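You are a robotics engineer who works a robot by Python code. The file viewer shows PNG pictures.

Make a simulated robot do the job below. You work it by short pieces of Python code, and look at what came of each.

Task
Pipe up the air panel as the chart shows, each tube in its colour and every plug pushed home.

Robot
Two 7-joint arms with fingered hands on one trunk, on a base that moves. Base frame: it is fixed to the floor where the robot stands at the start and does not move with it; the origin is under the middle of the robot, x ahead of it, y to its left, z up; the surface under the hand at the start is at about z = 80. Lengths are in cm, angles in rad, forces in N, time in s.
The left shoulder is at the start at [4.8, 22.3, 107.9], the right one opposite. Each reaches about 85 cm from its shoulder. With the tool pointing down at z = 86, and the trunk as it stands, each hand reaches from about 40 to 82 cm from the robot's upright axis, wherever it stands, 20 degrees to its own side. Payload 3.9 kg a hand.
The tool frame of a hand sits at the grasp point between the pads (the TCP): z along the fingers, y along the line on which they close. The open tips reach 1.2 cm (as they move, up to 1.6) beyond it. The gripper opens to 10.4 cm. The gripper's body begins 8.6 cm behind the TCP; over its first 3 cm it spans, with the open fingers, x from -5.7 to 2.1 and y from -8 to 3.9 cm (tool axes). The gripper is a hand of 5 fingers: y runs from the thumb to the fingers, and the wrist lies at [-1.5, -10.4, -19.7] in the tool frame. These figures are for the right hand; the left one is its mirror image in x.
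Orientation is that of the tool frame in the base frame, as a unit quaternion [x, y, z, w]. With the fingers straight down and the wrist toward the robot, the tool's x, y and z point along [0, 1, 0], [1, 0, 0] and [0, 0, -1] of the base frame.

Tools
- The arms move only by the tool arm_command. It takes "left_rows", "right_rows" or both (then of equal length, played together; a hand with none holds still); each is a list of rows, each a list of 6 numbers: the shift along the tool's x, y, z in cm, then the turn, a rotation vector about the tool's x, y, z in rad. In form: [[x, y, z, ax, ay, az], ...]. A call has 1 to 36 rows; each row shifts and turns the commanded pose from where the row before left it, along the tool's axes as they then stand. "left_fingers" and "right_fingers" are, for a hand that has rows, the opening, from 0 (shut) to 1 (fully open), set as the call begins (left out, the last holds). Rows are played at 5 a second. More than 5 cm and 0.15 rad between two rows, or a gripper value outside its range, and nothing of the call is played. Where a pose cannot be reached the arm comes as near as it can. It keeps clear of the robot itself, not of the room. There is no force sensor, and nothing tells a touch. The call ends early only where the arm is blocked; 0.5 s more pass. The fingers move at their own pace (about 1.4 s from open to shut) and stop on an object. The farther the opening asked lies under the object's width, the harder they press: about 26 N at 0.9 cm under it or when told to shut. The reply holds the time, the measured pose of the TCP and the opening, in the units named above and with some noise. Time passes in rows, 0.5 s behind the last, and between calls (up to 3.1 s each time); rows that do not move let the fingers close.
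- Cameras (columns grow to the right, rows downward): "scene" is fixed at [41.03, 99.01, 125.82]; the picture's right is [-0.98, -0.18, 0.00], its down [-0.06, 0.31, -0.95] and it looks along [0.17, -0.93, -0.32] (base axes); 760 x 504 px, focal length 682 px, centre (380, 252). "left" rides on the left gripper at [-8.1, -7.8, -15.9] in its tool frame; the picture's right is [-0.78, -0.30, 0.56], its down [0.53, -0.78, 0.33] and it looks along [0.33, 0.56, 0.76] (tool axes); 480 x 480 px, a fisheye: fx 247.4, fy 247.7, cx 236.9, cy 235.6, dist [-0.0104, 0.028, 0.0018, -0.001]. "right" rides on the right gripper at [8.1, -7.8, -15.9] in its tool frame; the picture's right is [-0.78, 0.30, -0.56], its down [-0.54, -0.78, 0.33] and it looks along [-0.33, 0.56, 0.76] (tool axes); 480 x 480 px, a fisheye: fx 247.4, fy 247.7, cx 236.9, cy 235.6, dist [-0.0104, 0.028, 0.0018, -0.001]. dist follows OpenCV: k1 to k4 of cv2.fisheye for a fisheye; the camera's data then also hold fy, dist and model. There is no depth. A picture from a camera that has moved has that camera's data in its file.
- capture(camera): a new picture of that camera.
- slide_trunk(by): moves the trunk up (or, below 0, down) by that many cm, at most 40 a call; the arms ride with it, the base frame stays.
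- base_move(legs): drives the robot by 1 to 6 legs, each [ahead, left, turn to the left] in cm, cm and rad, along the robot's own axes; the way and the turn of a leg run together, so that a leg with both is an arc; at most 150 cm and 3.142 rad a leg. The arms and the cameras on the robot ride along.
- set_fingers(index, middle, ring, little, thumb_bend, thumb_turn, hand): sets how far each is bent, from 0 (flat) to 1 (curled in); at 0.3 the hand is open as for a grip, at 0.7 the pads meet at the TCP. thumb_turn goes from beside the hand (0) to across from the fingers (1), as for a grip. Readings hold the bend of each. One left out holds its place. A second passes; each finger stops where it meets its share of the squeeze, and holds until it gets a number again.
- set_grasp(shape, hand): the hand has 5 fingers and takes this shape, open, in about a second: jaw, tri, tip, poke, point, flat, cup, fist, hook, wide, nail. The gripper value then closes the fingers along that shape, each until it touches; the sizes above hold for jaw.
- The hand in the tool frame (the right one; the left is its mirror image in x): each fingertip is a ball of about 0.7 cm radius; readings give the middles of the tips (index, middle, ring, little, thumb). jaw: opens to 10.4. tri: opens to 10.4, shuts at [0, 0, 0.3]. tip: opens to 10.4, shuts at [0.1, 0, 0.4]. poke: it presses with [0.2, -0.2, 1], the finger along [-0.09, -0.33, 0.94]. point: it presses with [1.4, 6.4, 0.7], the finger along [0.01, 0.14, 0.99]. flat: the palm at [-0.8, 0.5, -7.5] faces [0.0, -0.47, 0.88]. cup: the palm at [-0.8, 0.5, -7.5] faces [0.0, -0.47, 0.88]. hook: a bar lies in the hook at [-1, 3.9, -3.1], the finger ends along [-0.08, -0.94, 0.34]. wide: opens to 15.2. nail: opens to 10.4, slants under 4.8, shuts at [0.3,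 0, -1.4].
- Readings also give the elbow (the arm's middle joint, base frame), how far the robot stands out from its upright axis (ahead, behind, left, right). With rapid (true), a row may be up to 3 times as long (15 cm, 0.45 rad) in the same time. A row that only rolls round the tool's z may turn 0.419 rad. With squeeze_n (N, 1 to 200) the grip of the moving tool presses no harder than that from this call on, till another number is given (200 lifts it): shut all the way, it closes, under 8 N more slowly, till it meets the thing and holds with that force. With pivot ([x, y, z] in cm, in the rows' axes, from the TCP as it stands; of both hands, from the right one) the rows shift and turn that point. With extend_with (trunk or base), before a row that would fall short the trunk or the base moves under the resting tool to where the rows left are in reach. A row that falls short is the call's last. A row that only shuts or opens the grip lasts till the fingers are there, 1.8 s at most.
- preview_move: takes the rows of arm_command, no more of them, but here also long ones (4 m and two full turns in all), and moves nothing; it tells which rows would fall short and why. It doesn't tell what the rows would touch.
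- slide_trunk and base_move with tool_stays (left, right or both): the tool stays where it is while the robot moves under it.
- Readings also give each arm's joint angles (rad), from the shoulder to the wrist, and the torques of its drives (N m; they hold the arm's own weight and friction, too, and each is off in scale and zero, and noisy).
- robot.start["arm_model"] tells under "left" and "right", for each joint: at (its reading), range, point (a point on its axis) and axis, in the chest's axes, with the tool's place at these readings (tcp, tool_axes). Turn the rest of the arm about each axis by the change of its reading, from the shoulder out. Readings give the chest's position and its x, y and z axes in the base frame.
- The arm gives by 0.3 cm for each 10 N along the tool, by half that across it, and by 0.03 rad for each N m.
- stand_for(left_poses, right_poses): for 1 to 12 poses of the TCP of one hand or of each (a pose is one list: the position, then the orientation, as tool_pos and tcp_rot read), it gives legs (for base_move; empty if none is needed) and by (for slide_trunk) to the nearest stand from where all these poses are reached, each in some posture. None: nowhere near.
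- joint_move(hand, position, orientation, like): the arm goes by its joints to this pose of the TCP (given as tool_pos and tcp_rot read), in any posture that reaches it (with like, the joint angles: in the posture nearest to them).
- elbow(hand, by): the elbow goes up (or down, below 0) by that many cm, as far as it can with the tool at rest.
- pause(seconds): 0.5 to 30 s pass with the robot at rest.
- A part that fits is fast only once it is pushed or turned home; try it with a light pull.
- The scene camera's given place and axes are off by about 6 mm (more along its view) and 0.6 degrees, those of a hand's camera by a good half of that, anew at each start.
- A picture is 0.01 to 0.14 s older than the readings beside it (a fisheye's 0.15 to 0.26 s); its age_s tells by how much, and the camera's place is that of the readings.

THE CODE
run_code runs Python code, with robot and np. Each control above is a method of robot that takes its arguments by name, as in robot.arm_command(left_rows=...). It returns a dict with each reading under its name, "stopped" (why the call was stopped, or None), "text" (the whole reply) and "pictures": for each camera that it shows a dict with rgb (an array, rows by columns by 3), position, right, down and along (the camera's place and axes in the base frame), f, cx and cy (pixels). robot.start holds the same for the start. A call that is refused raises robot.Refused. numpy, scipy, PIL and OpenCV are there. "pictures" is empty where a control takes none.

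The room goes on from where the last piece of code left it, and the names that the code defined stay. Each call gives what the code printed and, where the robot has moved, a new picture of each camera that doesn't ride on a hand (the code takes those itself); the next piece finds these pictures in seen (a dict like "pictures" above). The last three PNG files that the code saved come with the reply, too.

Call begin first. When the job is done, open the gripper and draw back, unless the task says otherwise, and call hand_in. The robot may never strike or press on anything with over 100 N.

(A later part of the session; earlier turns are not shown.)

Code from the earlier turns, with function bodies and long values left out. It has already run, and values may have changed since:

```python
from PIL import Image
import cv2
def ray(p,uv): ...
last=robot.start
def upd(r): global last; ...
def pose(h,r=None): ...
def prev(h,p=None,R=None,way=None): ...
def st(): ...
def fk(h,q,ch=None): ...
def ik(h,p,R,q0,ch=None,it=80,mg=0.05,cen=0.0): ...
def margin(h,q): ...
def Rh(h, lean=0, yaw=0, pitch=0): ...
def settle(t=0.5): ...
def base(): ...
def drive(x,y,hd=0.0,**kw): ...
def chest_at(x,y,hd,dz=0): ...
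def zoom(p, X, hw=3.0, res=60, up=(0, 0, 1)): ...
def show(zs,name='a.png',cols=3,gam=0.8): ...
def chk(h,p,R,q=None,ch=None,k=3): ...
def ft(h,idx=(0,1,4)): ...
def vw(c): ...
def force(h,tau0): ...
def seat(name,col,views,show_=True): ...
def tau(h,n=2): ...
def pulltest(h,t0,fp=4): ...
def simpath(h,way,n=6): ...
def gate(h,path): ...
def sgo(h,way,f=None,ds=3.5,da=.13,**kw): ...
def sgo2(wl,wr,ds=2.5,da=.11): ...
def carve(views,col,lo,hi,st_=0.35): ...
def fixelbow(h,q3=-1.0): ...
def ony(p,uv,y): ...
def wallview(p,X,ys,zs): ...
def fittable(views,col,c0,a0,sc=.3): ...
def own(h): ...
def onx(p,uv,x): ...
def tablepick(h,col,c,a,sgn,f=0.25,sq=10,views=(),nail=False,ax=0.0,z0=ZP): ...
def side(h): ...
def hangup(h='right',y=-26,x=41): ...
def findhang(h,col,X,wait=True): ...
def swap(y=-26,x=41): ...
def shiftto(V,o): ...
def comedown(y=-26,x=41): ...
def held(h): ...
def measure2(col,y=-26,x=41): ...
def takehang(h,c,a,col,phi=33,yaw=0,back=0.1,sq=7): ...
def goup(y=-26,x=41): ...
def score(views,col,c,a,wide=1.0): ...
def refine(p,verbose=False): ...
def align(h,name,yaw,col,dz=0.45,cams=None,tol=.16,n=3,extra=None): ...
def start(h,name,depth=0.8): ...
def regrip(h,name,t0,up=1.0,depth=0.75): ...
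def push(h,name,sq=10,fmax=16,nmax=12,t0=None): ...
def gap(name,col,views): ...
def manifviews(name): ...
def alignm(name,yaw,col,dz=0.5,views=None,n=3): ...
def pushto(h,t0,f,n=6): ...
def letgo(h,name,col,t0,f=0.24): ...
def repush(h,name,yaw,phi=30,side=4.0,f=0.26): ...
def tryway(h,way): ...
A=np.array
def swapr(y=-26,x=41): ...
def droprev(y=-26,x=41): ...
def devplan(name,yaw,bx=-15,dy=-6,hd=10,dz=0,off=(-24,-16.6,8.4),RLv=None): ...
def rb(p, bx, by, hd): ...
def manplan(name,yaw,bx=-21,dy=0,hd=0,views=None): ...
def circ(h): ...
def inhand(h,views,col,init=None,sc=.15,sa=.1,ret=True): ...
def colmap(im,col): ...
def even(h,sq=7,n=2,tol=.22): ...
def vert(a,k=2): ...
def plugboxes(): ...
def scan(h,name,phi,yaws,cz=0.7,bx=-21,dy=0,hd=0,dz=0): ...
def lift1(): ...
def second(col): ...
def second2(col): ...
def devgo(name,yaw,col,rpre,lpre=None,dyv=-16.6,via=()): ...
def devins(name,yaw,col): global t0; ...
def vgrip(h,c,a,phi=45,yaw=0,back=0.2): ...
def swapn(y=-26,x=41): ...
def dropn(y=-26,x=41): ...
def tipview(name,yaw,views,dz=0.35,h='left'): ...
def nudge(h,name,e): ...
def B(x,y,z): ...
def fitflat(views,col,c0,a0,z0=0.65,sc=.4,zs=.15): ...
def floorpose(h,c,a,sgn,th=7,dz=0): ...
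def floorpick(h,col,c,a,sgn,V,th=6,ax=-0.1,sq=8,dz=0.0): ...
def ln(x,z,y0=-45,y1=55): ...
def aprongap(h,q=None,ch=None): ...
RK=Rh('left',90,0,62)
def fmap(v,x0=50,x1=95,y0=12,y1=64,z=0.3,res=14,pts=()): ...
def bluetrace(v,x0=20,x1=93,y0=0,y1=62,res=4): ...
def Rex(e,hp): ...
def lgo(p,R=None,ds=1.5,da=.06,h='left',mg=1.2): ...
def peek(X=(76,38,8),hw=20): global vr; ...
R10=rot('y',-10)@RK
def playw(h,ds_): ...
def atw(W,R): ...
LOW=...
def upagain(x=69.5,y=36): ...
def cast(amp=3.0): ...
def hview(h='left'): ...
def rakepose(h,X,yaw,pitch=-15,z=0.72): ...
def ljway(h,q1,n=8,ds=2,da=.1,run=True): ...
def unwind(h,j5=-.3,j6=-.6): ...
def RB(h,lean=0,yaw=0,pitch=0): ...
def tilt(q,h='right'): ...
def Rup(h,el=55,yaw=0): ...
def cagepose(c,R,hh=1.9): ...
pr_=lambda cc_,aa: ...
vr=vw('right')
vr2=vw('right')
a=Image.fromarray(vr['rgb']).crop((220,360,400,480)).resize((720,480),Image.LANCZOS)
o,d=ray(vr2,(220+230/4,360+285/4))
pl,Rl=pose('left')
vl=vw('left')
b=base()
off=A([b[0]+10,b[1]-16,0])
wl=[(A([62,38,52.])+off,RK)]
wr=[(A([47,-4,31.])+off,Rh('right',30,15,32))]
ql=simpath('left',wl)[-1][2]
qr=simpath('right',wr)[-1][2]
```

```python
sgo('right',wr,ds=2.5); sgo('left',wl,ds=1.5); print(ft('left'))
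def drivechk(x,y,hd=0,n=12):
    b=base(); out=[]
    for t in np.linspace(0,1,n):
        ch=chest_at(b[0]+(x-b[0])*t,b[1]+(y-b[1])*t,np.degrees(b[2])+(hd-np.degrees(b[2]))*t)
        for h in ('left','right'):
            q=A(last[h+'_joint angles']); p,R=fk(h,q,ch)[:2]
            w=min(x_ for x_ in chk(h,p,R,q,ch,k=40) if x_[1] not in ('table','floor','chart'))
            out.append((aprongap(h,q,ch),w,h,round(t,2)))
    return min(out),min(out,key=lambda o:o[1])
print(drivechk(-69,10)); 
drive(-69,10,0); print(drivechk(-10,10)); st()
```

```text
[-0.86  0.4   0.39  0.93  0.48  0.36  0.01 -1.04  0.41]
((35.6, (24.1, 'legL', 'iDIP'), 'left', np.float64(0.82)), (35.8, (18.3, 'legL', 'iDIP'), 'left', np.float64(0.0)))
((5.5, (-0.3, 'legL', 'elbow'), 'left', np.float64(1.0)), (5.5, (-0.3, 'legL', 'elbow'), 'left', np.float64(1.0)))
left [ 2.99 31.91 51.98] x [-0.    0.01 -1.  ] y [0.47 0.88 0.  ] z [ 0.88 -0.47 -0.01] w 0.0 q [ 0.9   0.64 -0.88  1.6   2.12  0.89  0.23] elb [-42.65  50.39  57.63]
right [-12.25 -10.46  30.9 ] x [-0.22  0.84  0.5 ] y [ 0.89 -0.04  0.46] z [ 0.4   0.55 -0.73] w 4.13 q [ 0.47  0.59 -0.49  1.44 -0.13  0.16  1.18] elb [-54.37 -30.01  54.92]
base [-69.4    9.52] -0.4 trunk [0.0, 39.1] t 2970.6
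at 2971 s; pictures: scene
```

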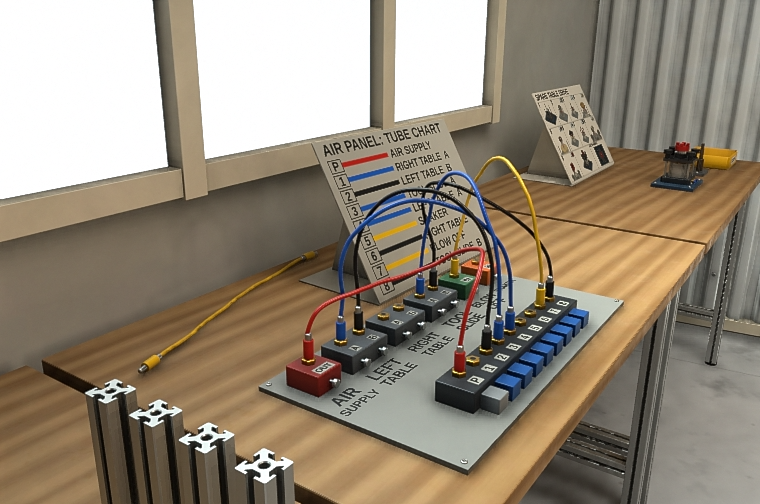

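```python
upd(robot.elbow(hand='left',by=-6)); st(); print(drivechk(-10,10),ft('left'))
```

```text
left [ 2.97 31.88 51.95] x [-0.    0.01 -1.  ] y [0.47 0.88 0.  ] z [ 0.88 -0.47 -0.01] w 0.0 q [ 0.66  0.34 -0.36  1.6   1.97  0.52 -0.06] elb [-48.08  42.08  51.79]
right [-12.25 -10.49  30.91] x [-0.22  0.84  0.5 ] y [ 0.89 -0.04  0.46] z [ 0.4   0.55 -0.73] w 4.13 q [ 0.47  0.59 -0.49  1.44 -0.13  0.16  1.18] elb [-54.37 -30.01  54.92]
base [-69.4    9.51] -0.4 trunk [0.0, 39.1] t 2975.0
((6.8, (9.0, 'legL', 'fa1'), 'left', np.float64(1.0)), (6.8, (9.0, 'legL', 'fa1'), 'left', np.float64(1.0))) [-0.86  0.4   0.39  0.93  0.48  0.36  0.01 -1.04  0.41]
at 2975 s; pictures: scene
```

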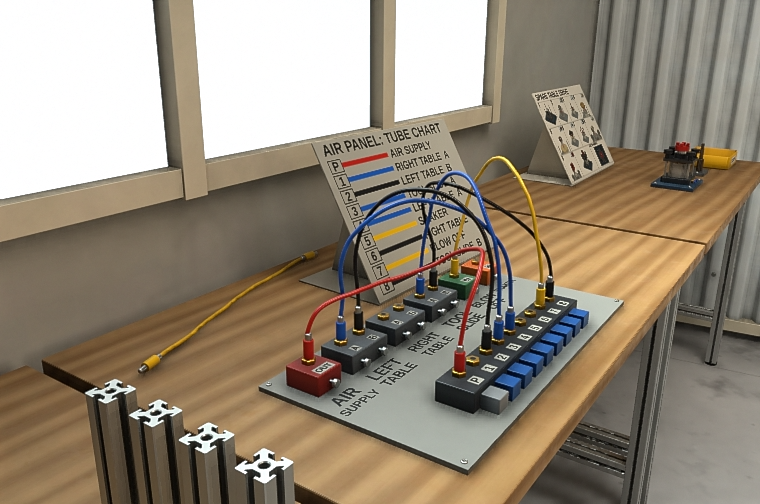

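```python
drive(-10,10,0); settle(8); st(); print(ft('left'),aprongap('left'),aprongap('right'))
zz=peek((76,34,8),22); f=fmap(vr)
Image.fromarray(np.hstack([zz['rgb'],cv2.resize(f['rgb'],(728,zz['rgb'].shape[0]))])).save('a.png')
```

```text
left [63.17 32.35 51.97] x [-0.  0. -1.] y [0.47 0.88 0.  ] z [ 0.88 -0.47 -0.  ] w 0.0 q [ 0.66  0.34 -0.37  1.6   1.97  0.53 -0.05] elb [12.31 42.64 51.66]
right [ 48.04 -10.06  30.83] x [-0.22  0.84  0.5 ] y [ 0.89 -0.04  0.46] z [ 0.4   0.55 -0.74] w 4.13 q [ 0.47  0.59 -0.49  1.44 -0.13  0.16  1.18] elb [  5.53 -29.61  54.68]
base [-9.24 10.03] -0.6 trunk [0.0, 39.1] t 2993.9
[-0.86  0.4   0.39  0.93  0.48  0.36  0.01 -1.04  0.41] 5.8 6.7
at 2994 s; pictures: scene, a.png
```

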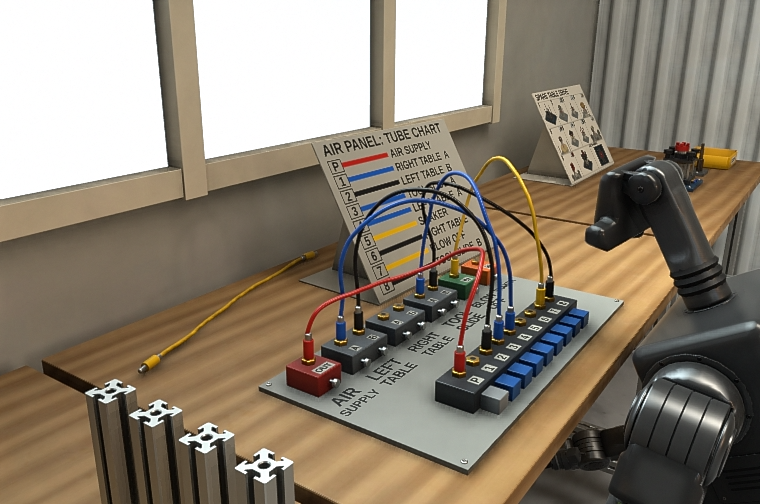

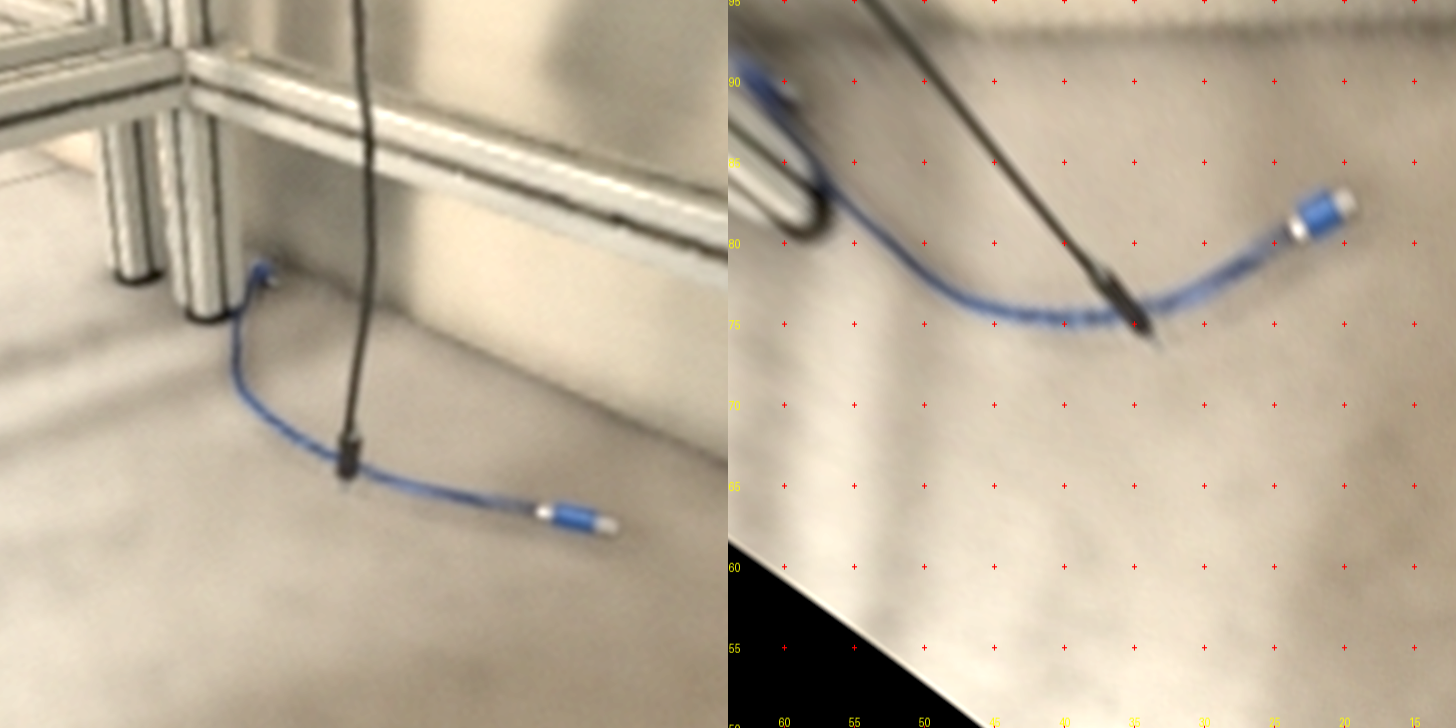

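```python
def cage():
    T=A(last['left_fingertips']); return np.round([np.linalg.norm(T[0]-T[4]),np.linalg.norm(T[1]-T[4]),np.linalg.norm(T[0]-T[1])],2)
def pk(X=(76,34,8),hw=22,**k):
    zz=peek(X,hw); f=fmap(vr,**k)
    Image.fromarray(np.hstack([zz['rgb'],cv2.resize(f['rgb'],(int(f['rgb'].shape[1]*zz['rgb'].shape[0]/f['rgb'].shape[0]),zz['rgb'].shape[0]))])).save('a.png')
print(lgo([73,32,52.5],RK,ds=.5)); settle(8); print(cage(),A(last['left_joint angles'])); pk()
```

```text
(3.9, None)
[1.68 1.78 1.79] [ 0.95  0.23 -0.37  1.22  1.86  0.43  0.06]
at 3008 s; pictures: scene, a.png
```

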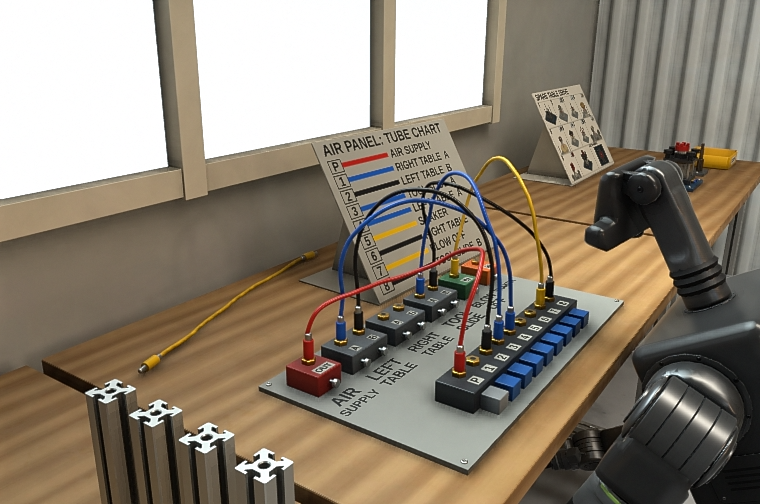

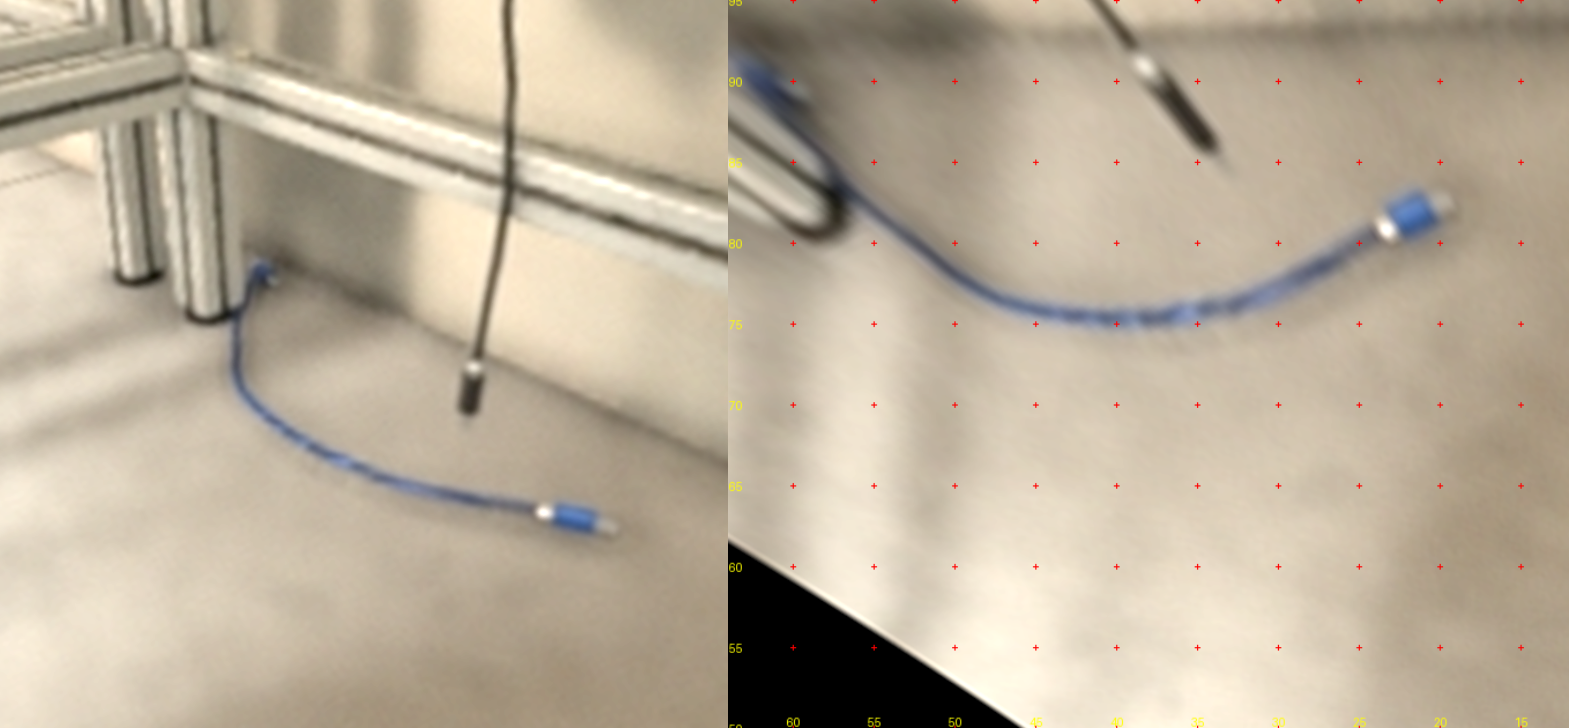

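```python
print(lgo([72.5,32,49.8],RK,ds=.4)); settle(2); z1=peek((76,32,8),20)
print(lgo([66,31.5,47],RK,ds=.8)); print(lgo([58,31,43],RK,ds=1)); settle(1); z2=peek((76,32,8),20); print(cage())
show([z1,z2],gam=1)
```

```text
(3.9, None)
(5.5, None)
(6.1, None)
[1.68 1.78 1.79]
at 3018 s; pictures: scene, a.png
```

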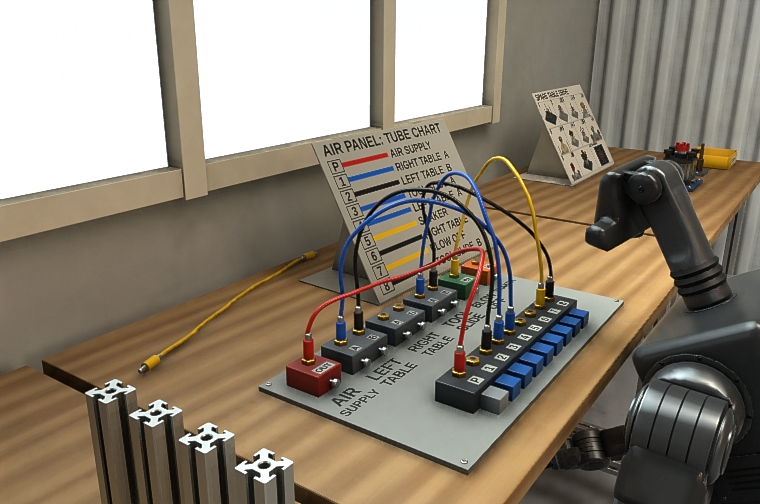

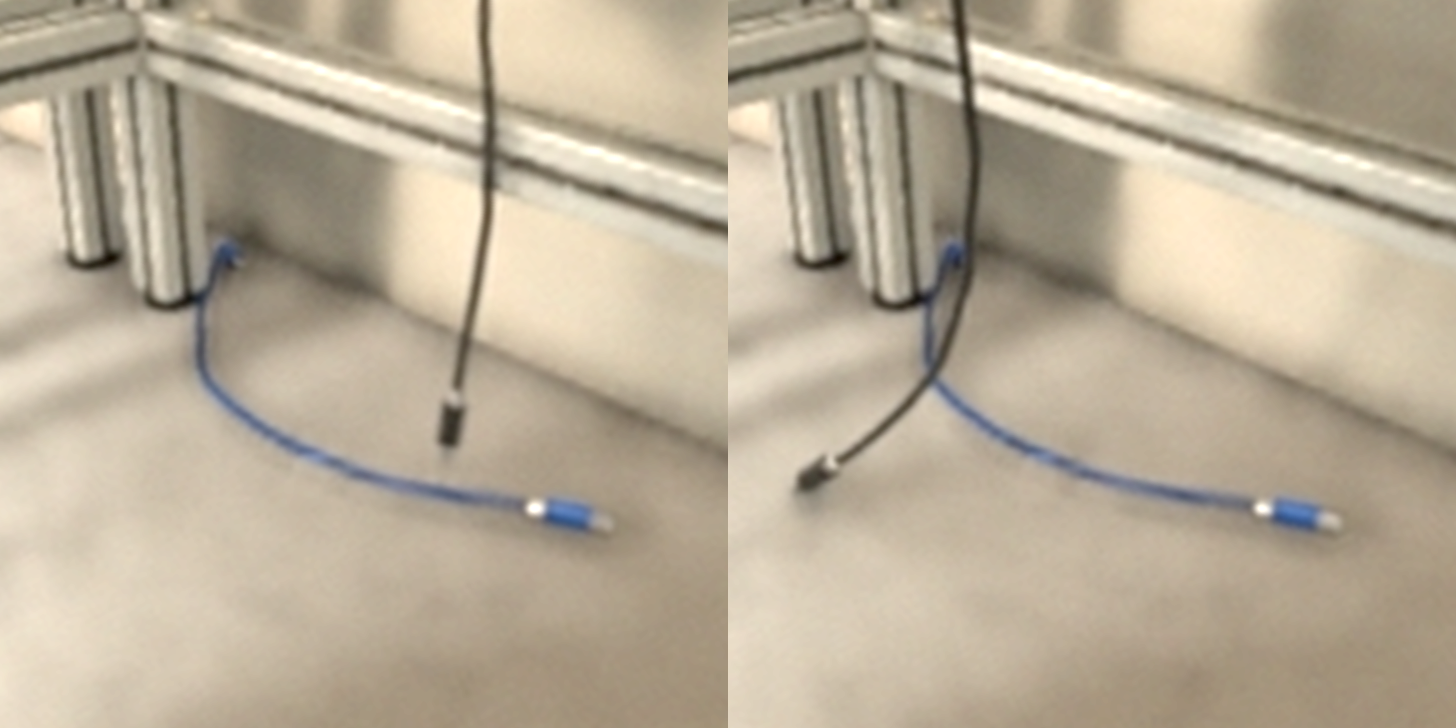

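```python
vl=vw('left'); zl=zoom(vl,(72,36,2),20,364/20,up=(1,0,0)); f=fmap(vr)
Image.fromarray(np.hstack([(255*(zl['rgb']/np.percentile(zl['rgb'],99)).clip(0,1)**.8).astype(np.uint8),cv2.resize(f['rgb'],(841,728))])).save('a.png')
print(vr['position'],vl['position'])
```

```text
[ 33.31 -11.78  43.12] [39.77 31.61 51.08]
at 3018 s; pictures: a.png
```

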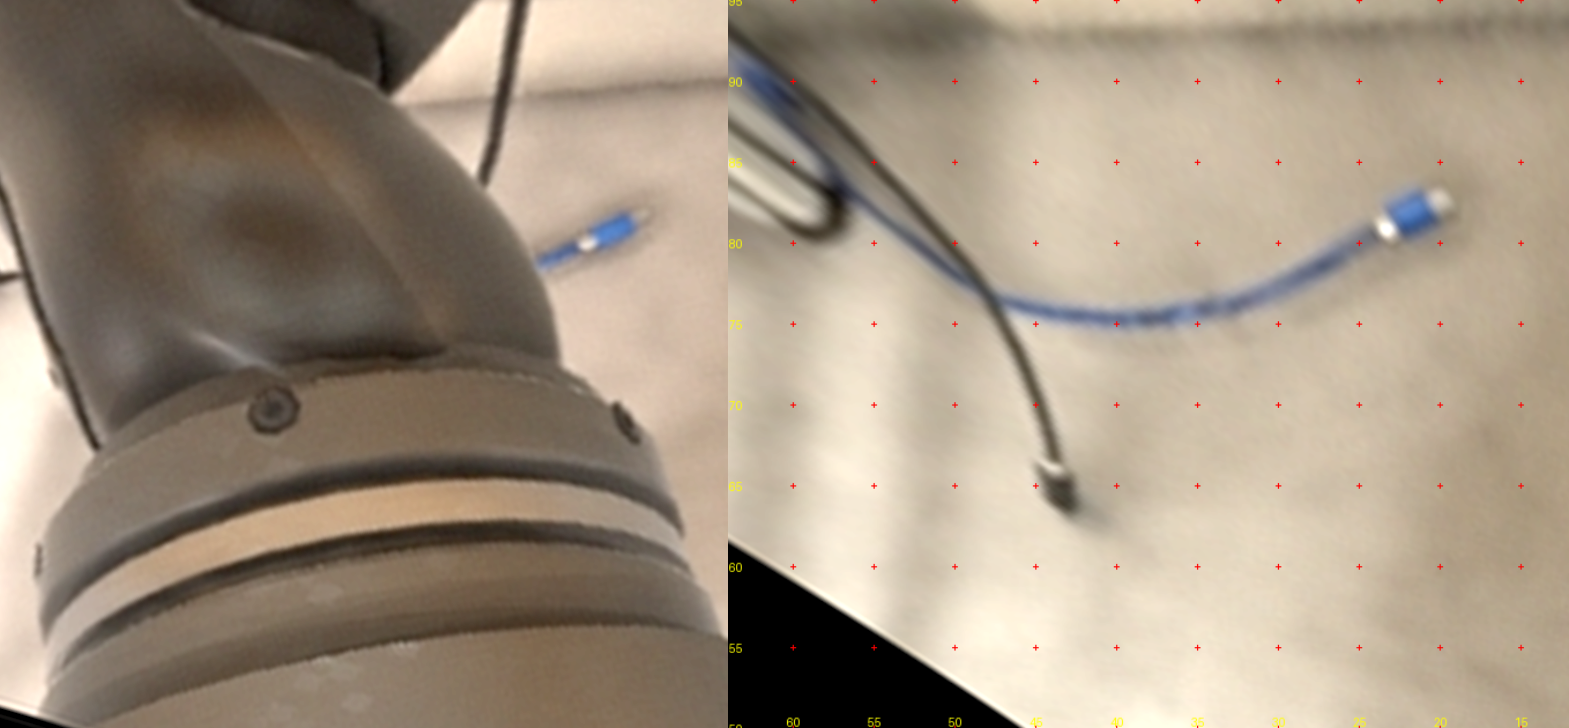

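```python
print(lgo([62,31,52],RK,ds=1.2)); print(lgo([66.5,31,52.5],RK,ds=.4)); settle(22)
def cast2(amp=3.0,tail=((-.3,0,-2.7),(-3,0,-2.4),(-3,0,-2))):
    p,R=pose('left'); q,n=ik('left',p+[2*amp,0,-2.6],R,last['left_joint angles']); assert aprongap('left',q)>1.2 and n<.01
    r=playw('left',[[amp,0,0],[amp,0,0],[0,0,0]]+[list(t) for t in tail]); settle(2); print(r.get('stopped'),pose('left')[0],cage())
cast2(); pk()
```

```text
(5.9, None)
(5.5, None)
None [66.14 31.2  45.28] [1.68 1.78 1.79]
at 3048 s; pictures: scene, a.png
```

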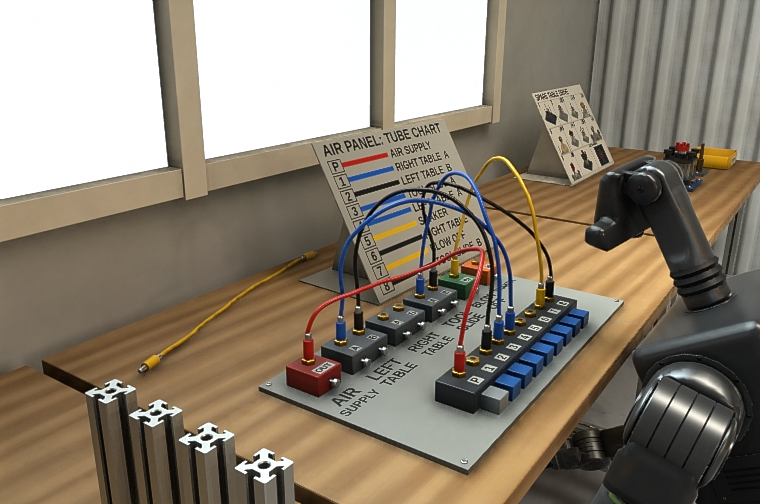

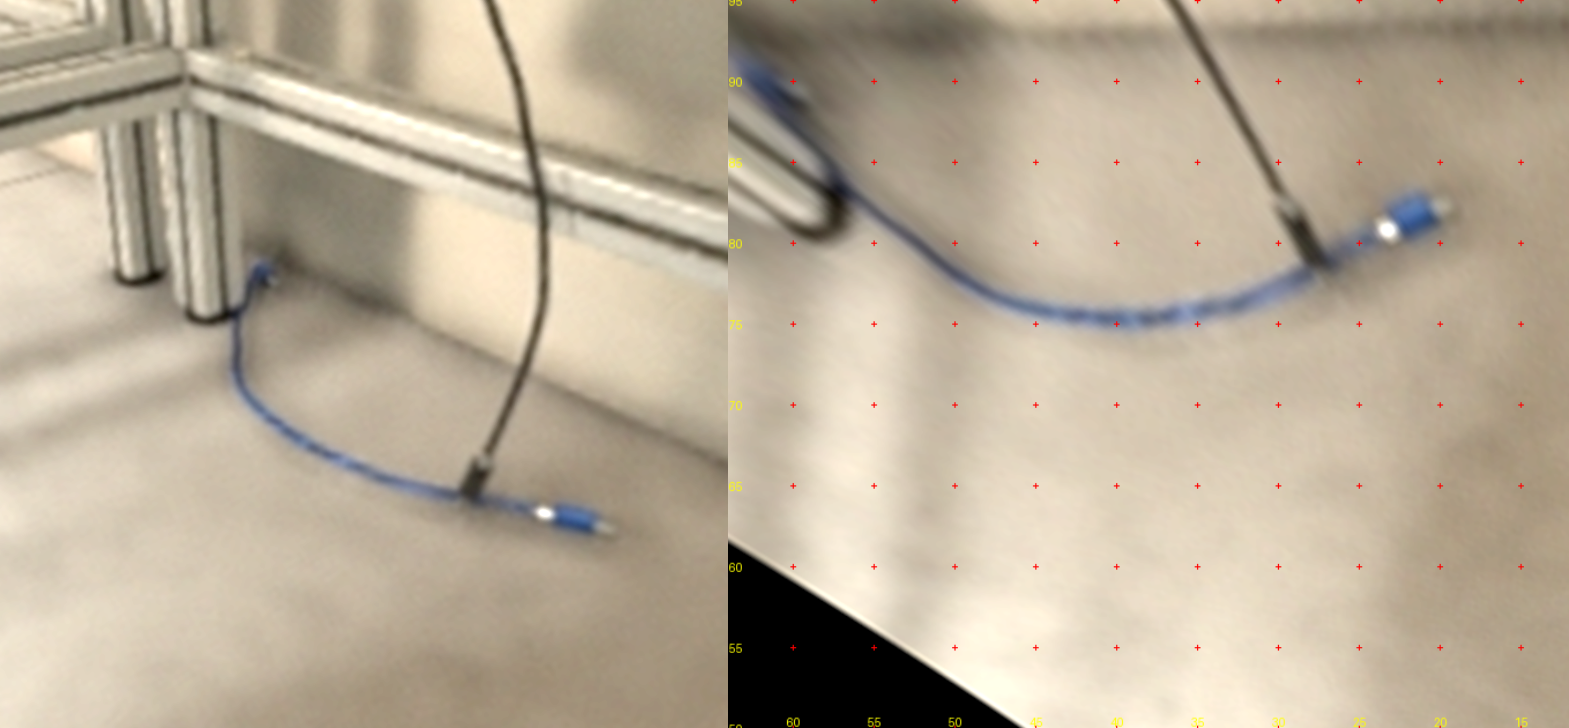

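```python
print(lgo([68,34,53],RK,ds=1.2)); print(lgo([74.5,38,52.5],RK,ds=.5)); settle(15); z1=peek((76,34,8),20)
pts=[[74.5,37,49.6],[73.5,33,46.6],[72,29,44],[69,26.5,41.5]]
q=A(last['left_joint angles'])
for P in pts: q,n=ik('left',A(P),RK,q); print(P,n.round(4),aprongap('left',q),q)
print(prev('left',way=[(A(P),RK) for P in pts])[:150]); show([z1],gam=1)
```

```text
(5.4, None)
(3.3, None)
[74.5, 37, 49.6] 0.0002 3.1 [ 1.02  0.28 -0.38  1.01  1.5   0.36  0.51]
[73.5, 33, 46.6] 0.0002 3.2 [ 1.01  0.22 -0.45  0.93  1.41  0.46  0.61]
[72, 29, 44] 0.0002 3.4 [ 1.    0.16 -0.51  0.88  1.35  0.56  0.66]
[69, 26.5, 41.5] 0.0002 4.2 [ 0.93  0.13 -0.54  0.89  1.32  0.63  0.68]
every row is in reach
left fingertips at the last pose, as now bent (base frame): [[74.1, -5.4, 42.5], [74.1, -5.4, 40.7], [69.7, -1.2, 39.1], [69.2,
at 3070 s; pictures: scene, a.png
```

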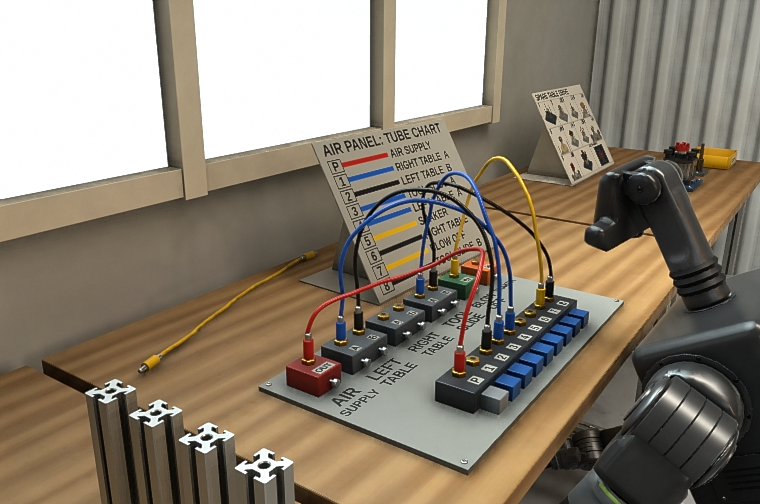

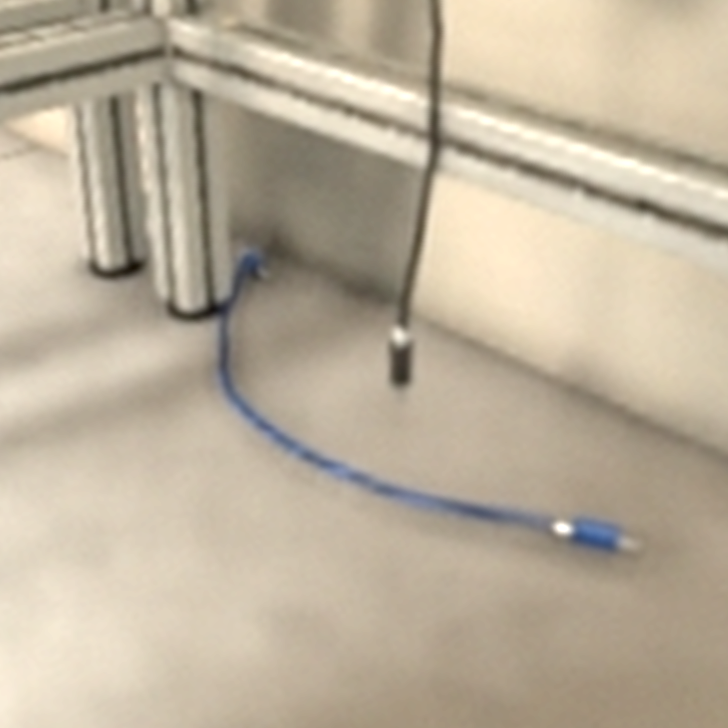

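```python
P0=pose('left')[0]; D=np.diff(np.vstack([P0,pts]),axis=0); print(np.linalg.norm(D,axis=1))
D=[d*min(1,4.95/np.linalg.norm(d)) for d in D]
r=playw('left',D); settle(2); print(r.get('stopped'),pose('left')[0],cage()); pk()
```

```text
[3.03 5.1  5.   4.64]
None [69.06 26.38 41.6 ] [1.68 1.66 1.74]
at 3073 s; pictures: scene, a.png
```

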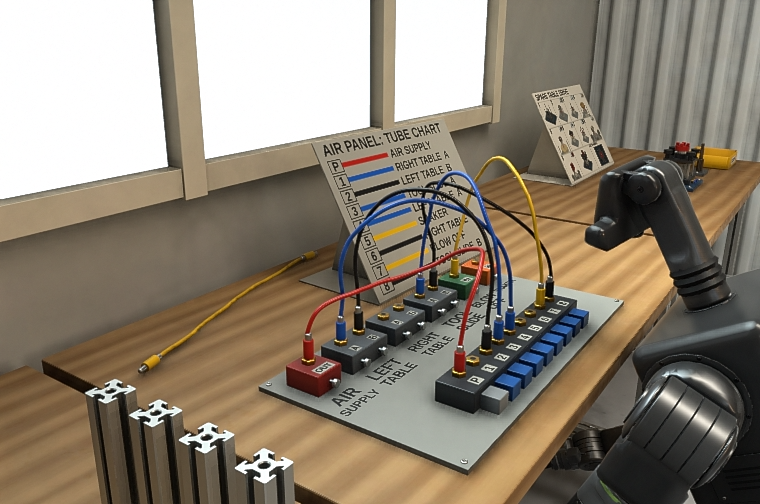

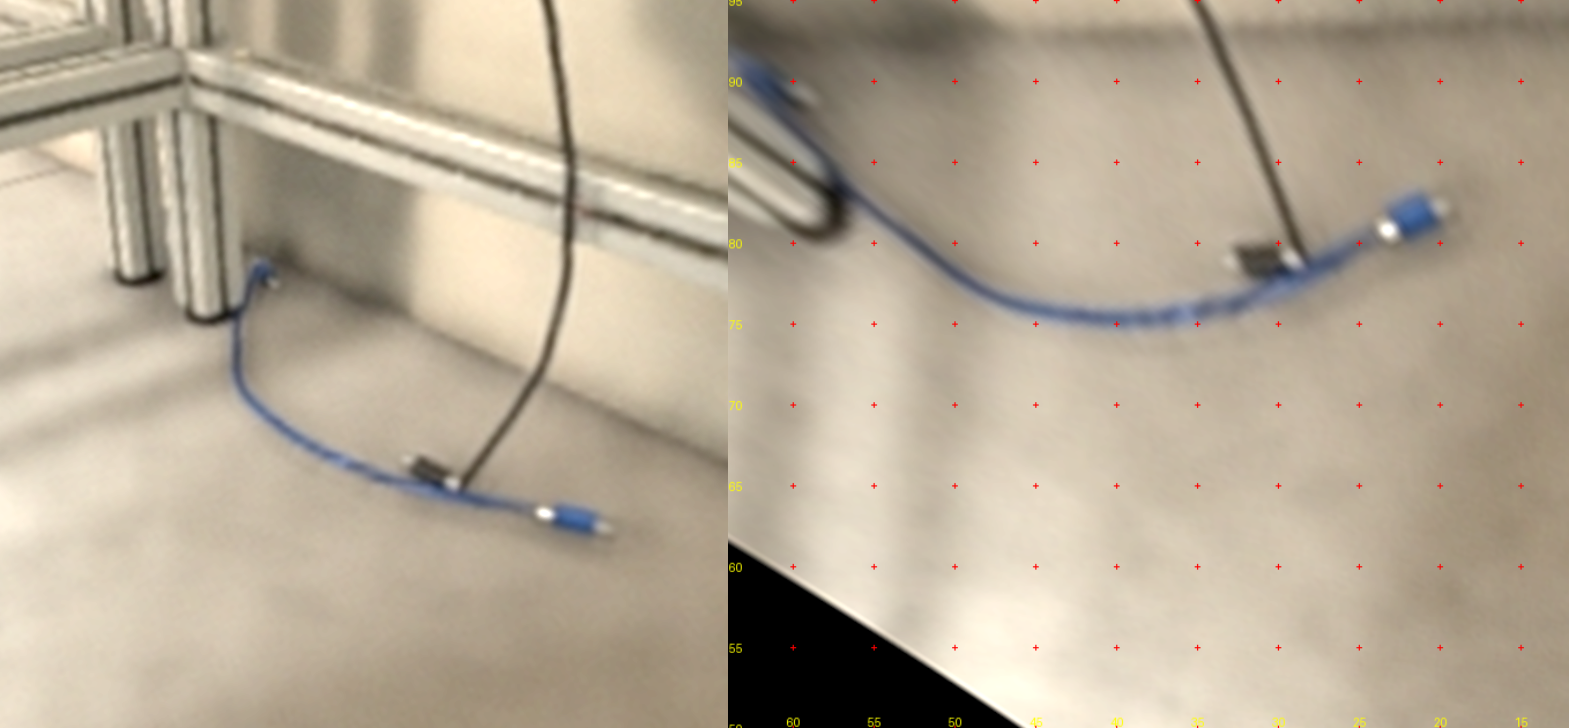

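```python
zs=[]
for P in ([66,25.5,40.3],[62,24.5,39]):
    print(lgo(P,RK,ds=.5)); settle(.5); zs.append(peek((76,30,5),16))
print(cage()); show(zs,gam=1)
```

```text
(5.1, None)
(5.6, None)
[1.68 1.66 1.74]
at 3079 s; pictures: scene, a.png
```

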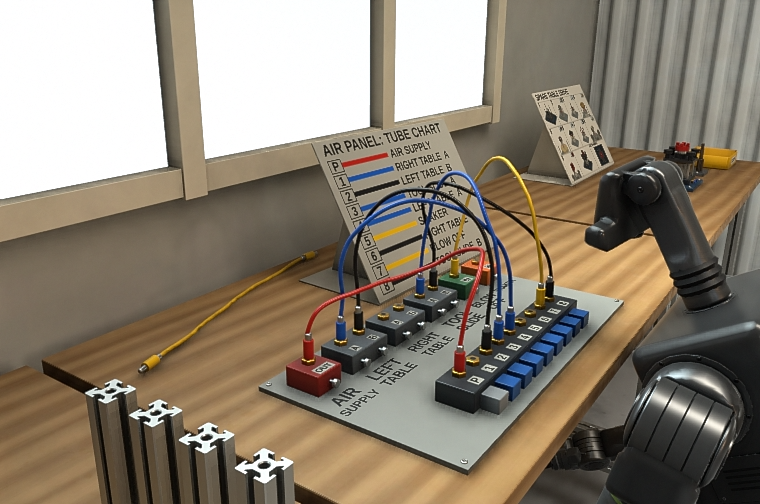

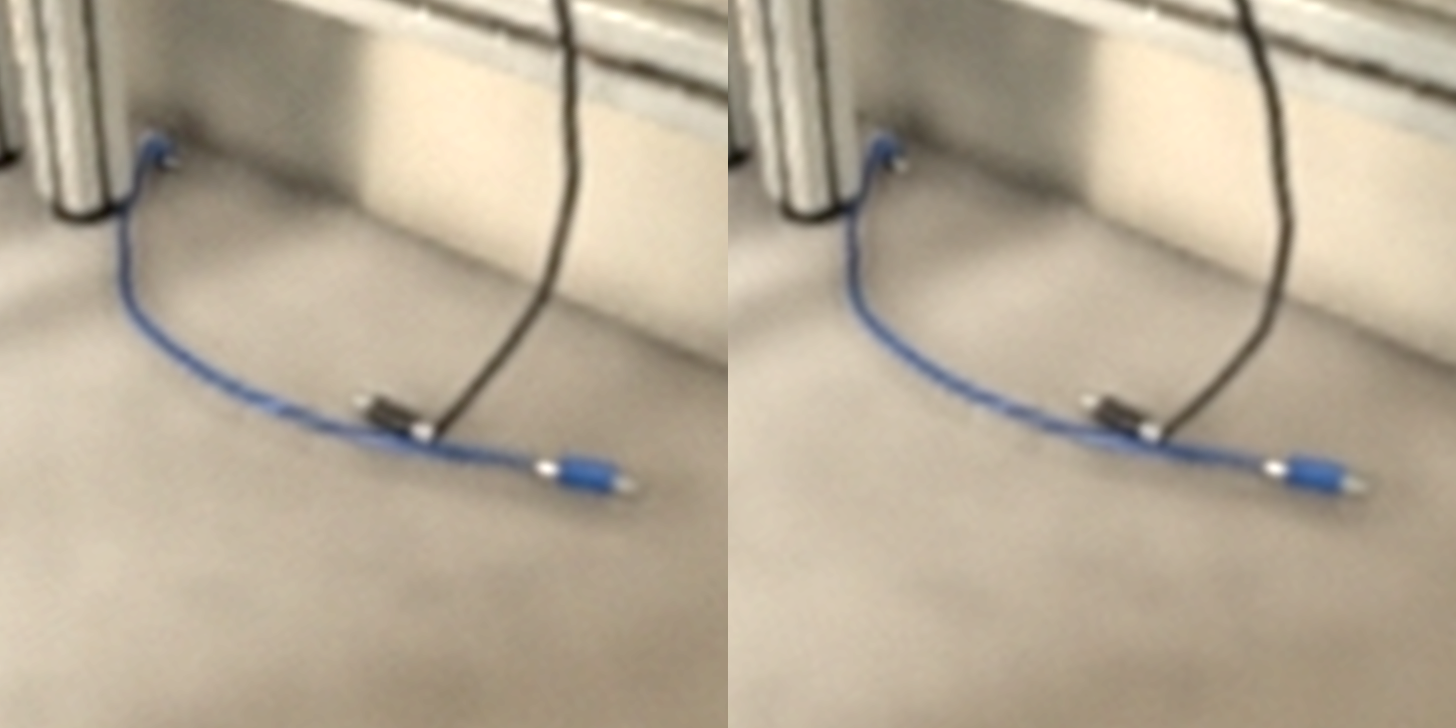

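```python
LW=[(A([55,25,35.]),R10),(A([49,27,30.]),R10)]+[(w[0]+[0.8,-6,0],w[1]) for w in LOW]
path=simpath('left',LW)
for p,R,q in path[5::6]: print(p,q,aprongap('left',q),round(margin('left',q),2),np.linalg.norm(fk('left',q)[0]-p).round(2),np.linalg.norm(p-[78.5,28.5,.6]).round(1))
print(prev('left',way=LW)[:200])
```

```text
[55. 25. 35.] [ 0.73  0.13 -0.74  0.79  1.09  1.09  1.01] 5.6 0.53 0.0 41.8
[49. 27. 30.] [ 0.7   0.1  -0.79  0.56  1.03  1.26  1.2 ] 5.7 0.5 0.0 41.7
[44.74 30.12 27.55] [ 0.53  0.42 -0.85  0.97  1.01  0.94  1.04] 6.2 0.83 0.0 43.2
[41.98 24.77 22.51] [ 0.59  0.5  -1.    1.01  0.86  0.66  0.84] 6.1 0.9 0.0 42.8
[35.88 22.56 13.66] [ 0.76  0.5  -1.29  0.92  0.6   0.36  0.74] 5.7 0.89 0.0 45.0
[31.8  26.43  5.3 ] [ 0.82  0.36 -1.44  0.65  0.37  0.21  0.49] 5.5 0.61 0.0 47.0
every row is in reach
left fingertips at the last pose, as now bent (base frame): [[39.3, 9.5, 5.0], [41.0, 10.3, 4.8], [42.5, 12.2, 10.6], [43.5, 12.8, 11.1], [39.5, 11.3, 4.9]]
at 3079 s; pictures: scene
```

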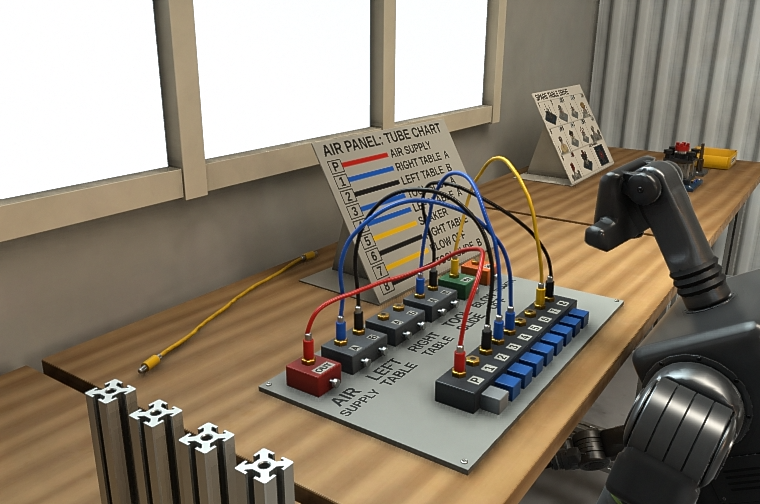

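```python
zs=[]
for i,w in enumerate([(A([55,25,35.]),R10),(A([49,26,29.5]),LOW[0][1]),(A([43,24.8,22.]),LOW[1][1]),(A([38,23,13.7]),LOW[2][1])]):
    print(lgo(*w,ds=.8,da=.04),cage()); settle(.5)
    if i in (1,3): zs.append(peek((70,28,5),20))
show(zs,gam=1); st()
```

```text
(5.6, None) [1.68 1.66 1.74]
(6.2, None) [1.68 1.66 1.74]
(6.1, None) [1.68 1.82 1.78]
(5.6, None) [1.68 1.82 1.78]
left [38.33 23.01 13.75] x [ 0.26  0.81 -0.52] y [ 0.96 -0.22  0.15] z [ 0.01 -0.55 -0.84] w 0.0 q [ 0.82  0.48 -1.33  0.85  0.56  0.38  0.83] elb [15.21 46.02 54.18]
right [ 48.04 -10.06  30.83] x [-0.22  0.84  0.5 ] y [ 0.89 -0.04  0.46] z [ 0.4   0.55 -0.74] w 4.13 q [ 0.47  0.59 -0.49  1.43 -0.13  0.16  1.18] elb [  5.83 -29.8   54.79]
base [-9.24 10.03] -0.6 trunk [0.0, 39.1] t 3092.9
at 3093 s; pictures: scene, a.png
```

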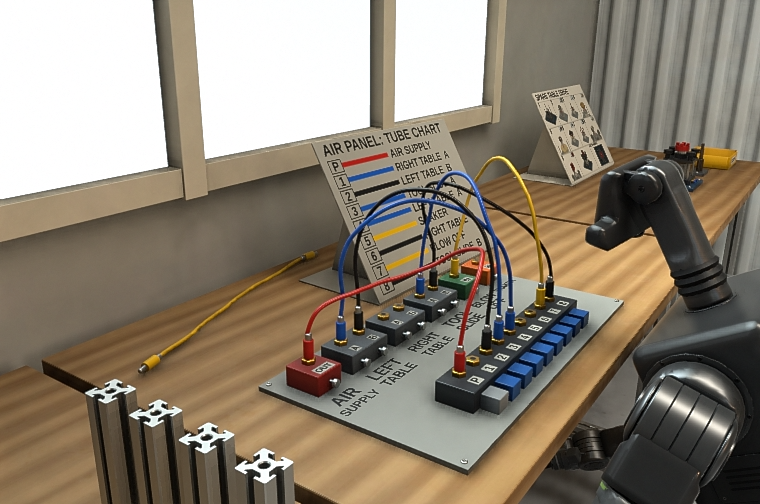

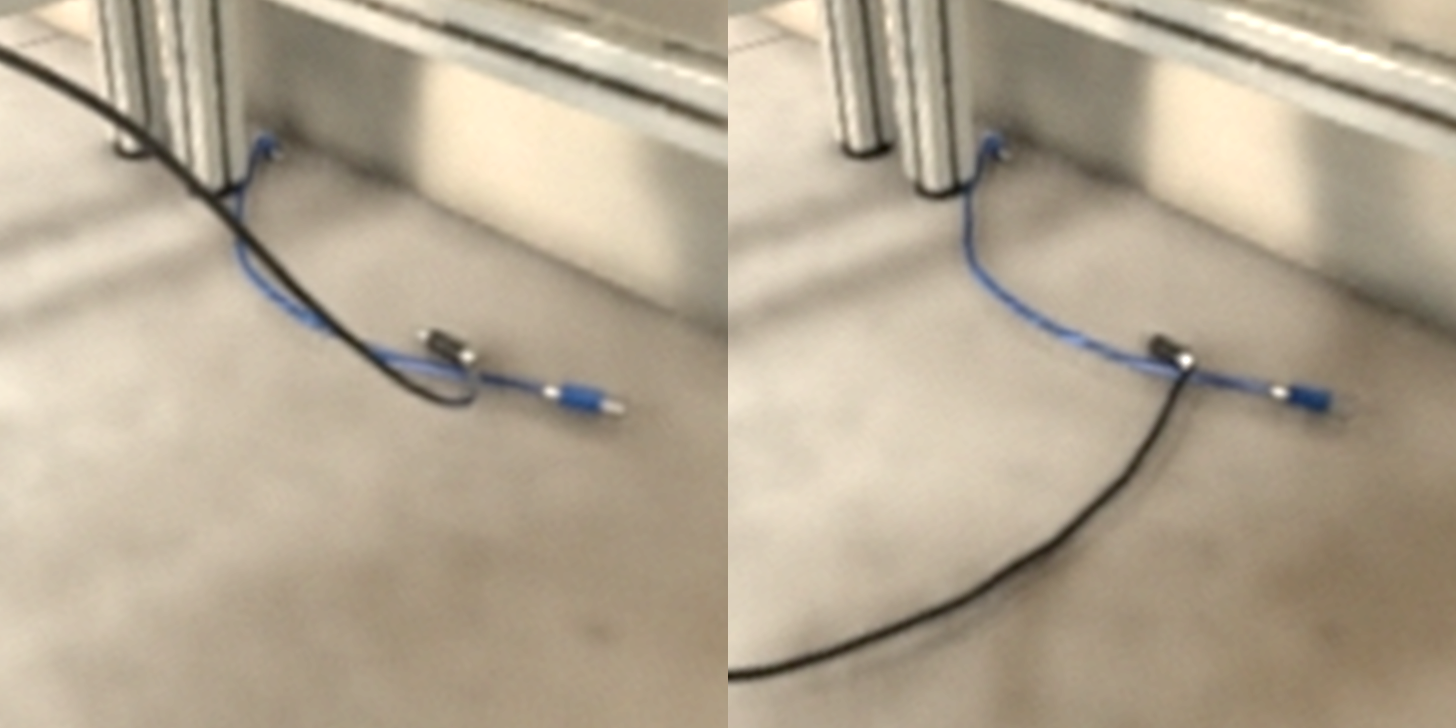

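```python
zs=[]
print(lgo([34,24,7],LOW[3][1],ds=.5,da=.04),cage()); settle(.5); zs.append(peek((70,28,2),16))
print(lgo([30.5,22,6],LOW[3][1],ds=.3,da=.04),cage()); settle(.5); zs.append(peek((70,28,2),16))
show(zs,gam=1); st()
```

```text
(5.5, None) [1.68 1.82 1.78]
(5.8, None) [1.68 1.82 1.78]
left [30.64 21.81  6.05] x [ 0.64  0.76 -0.1 ] y [ 0.76 -0.65 -0.  ] z [-0.07 -0.08 -0.99] w 0.0 q [ 0.74  0.34 -1.28  0.77  0.28  0.08  0.43] elb [13.1  41.07 51.84]
right [ 48.04 -10.06  30.83] x [-0.22  0.84  0.5 ] y [ 0.89 -0.04  0.46] z [ 0.4   0.55 -0.74] w 4.13 q [ 0.47  0.59 -0.49  1.43 -0.13  0.16  1.18] elb [  5.83 -29.8   54.79]
base [-9.24 10.03] -0.6 trunk [0.0, 39.1] t 3101.0
at 3101 s; pictures: scene, a.png
```

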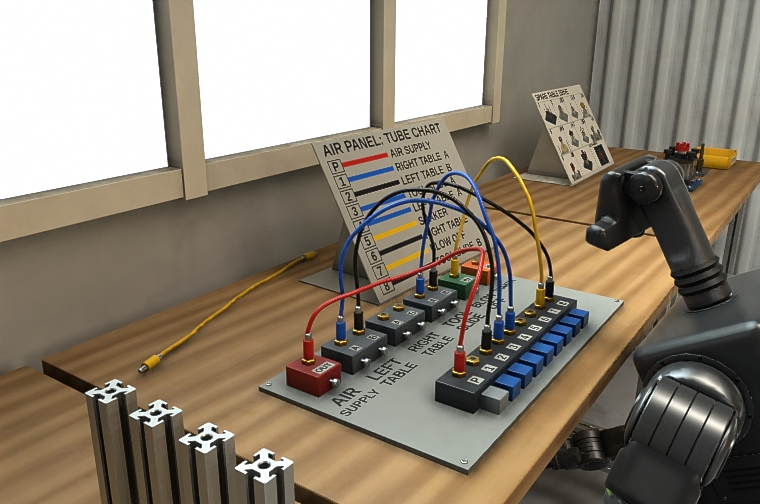

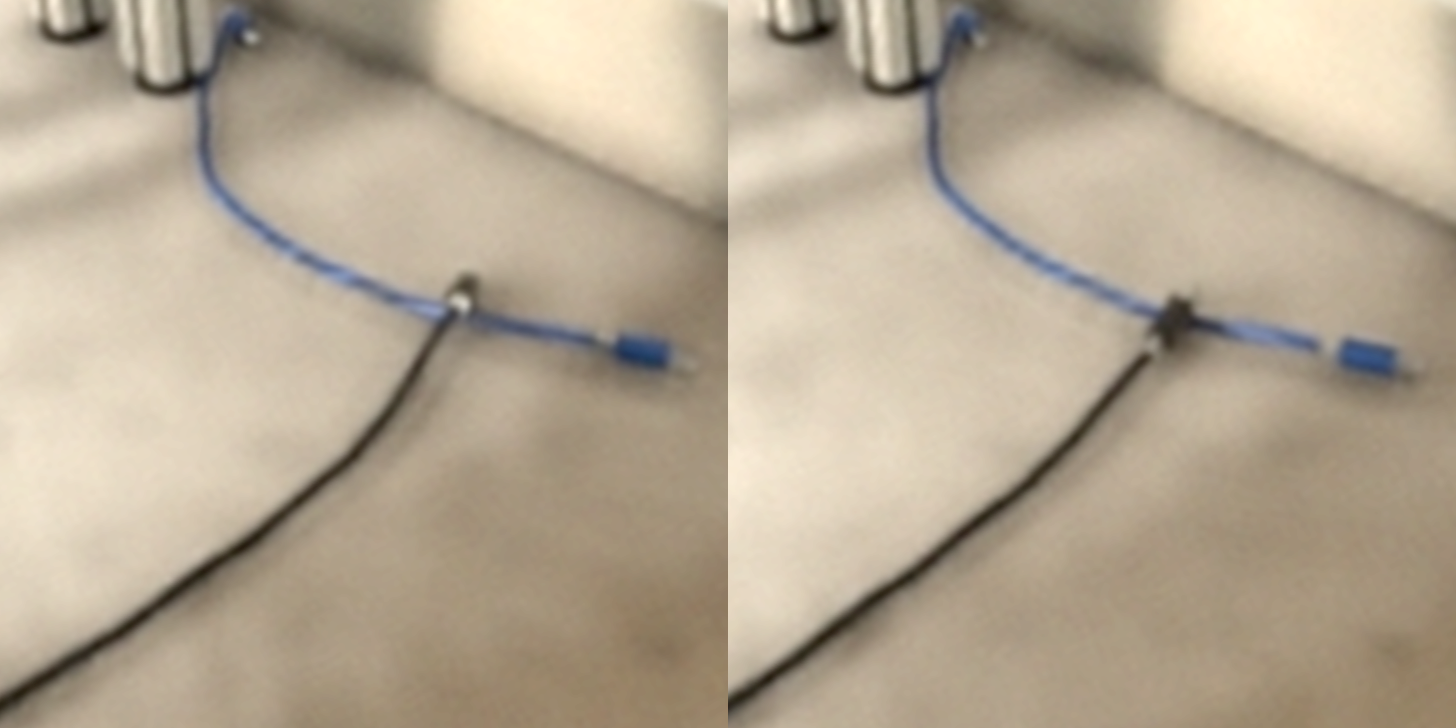

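```python
print(lgo([27,21,6],LOW[3][1],ds=.3,da=.04),cage()); settle(.5); pk((76,28,2),12,x0=62,x1=92,y0=14,y1=46,res=24)
```

```text
(6.2, None) [1.68 1.82 1.78]
at 3104 s; pictures: scene, a.png
```

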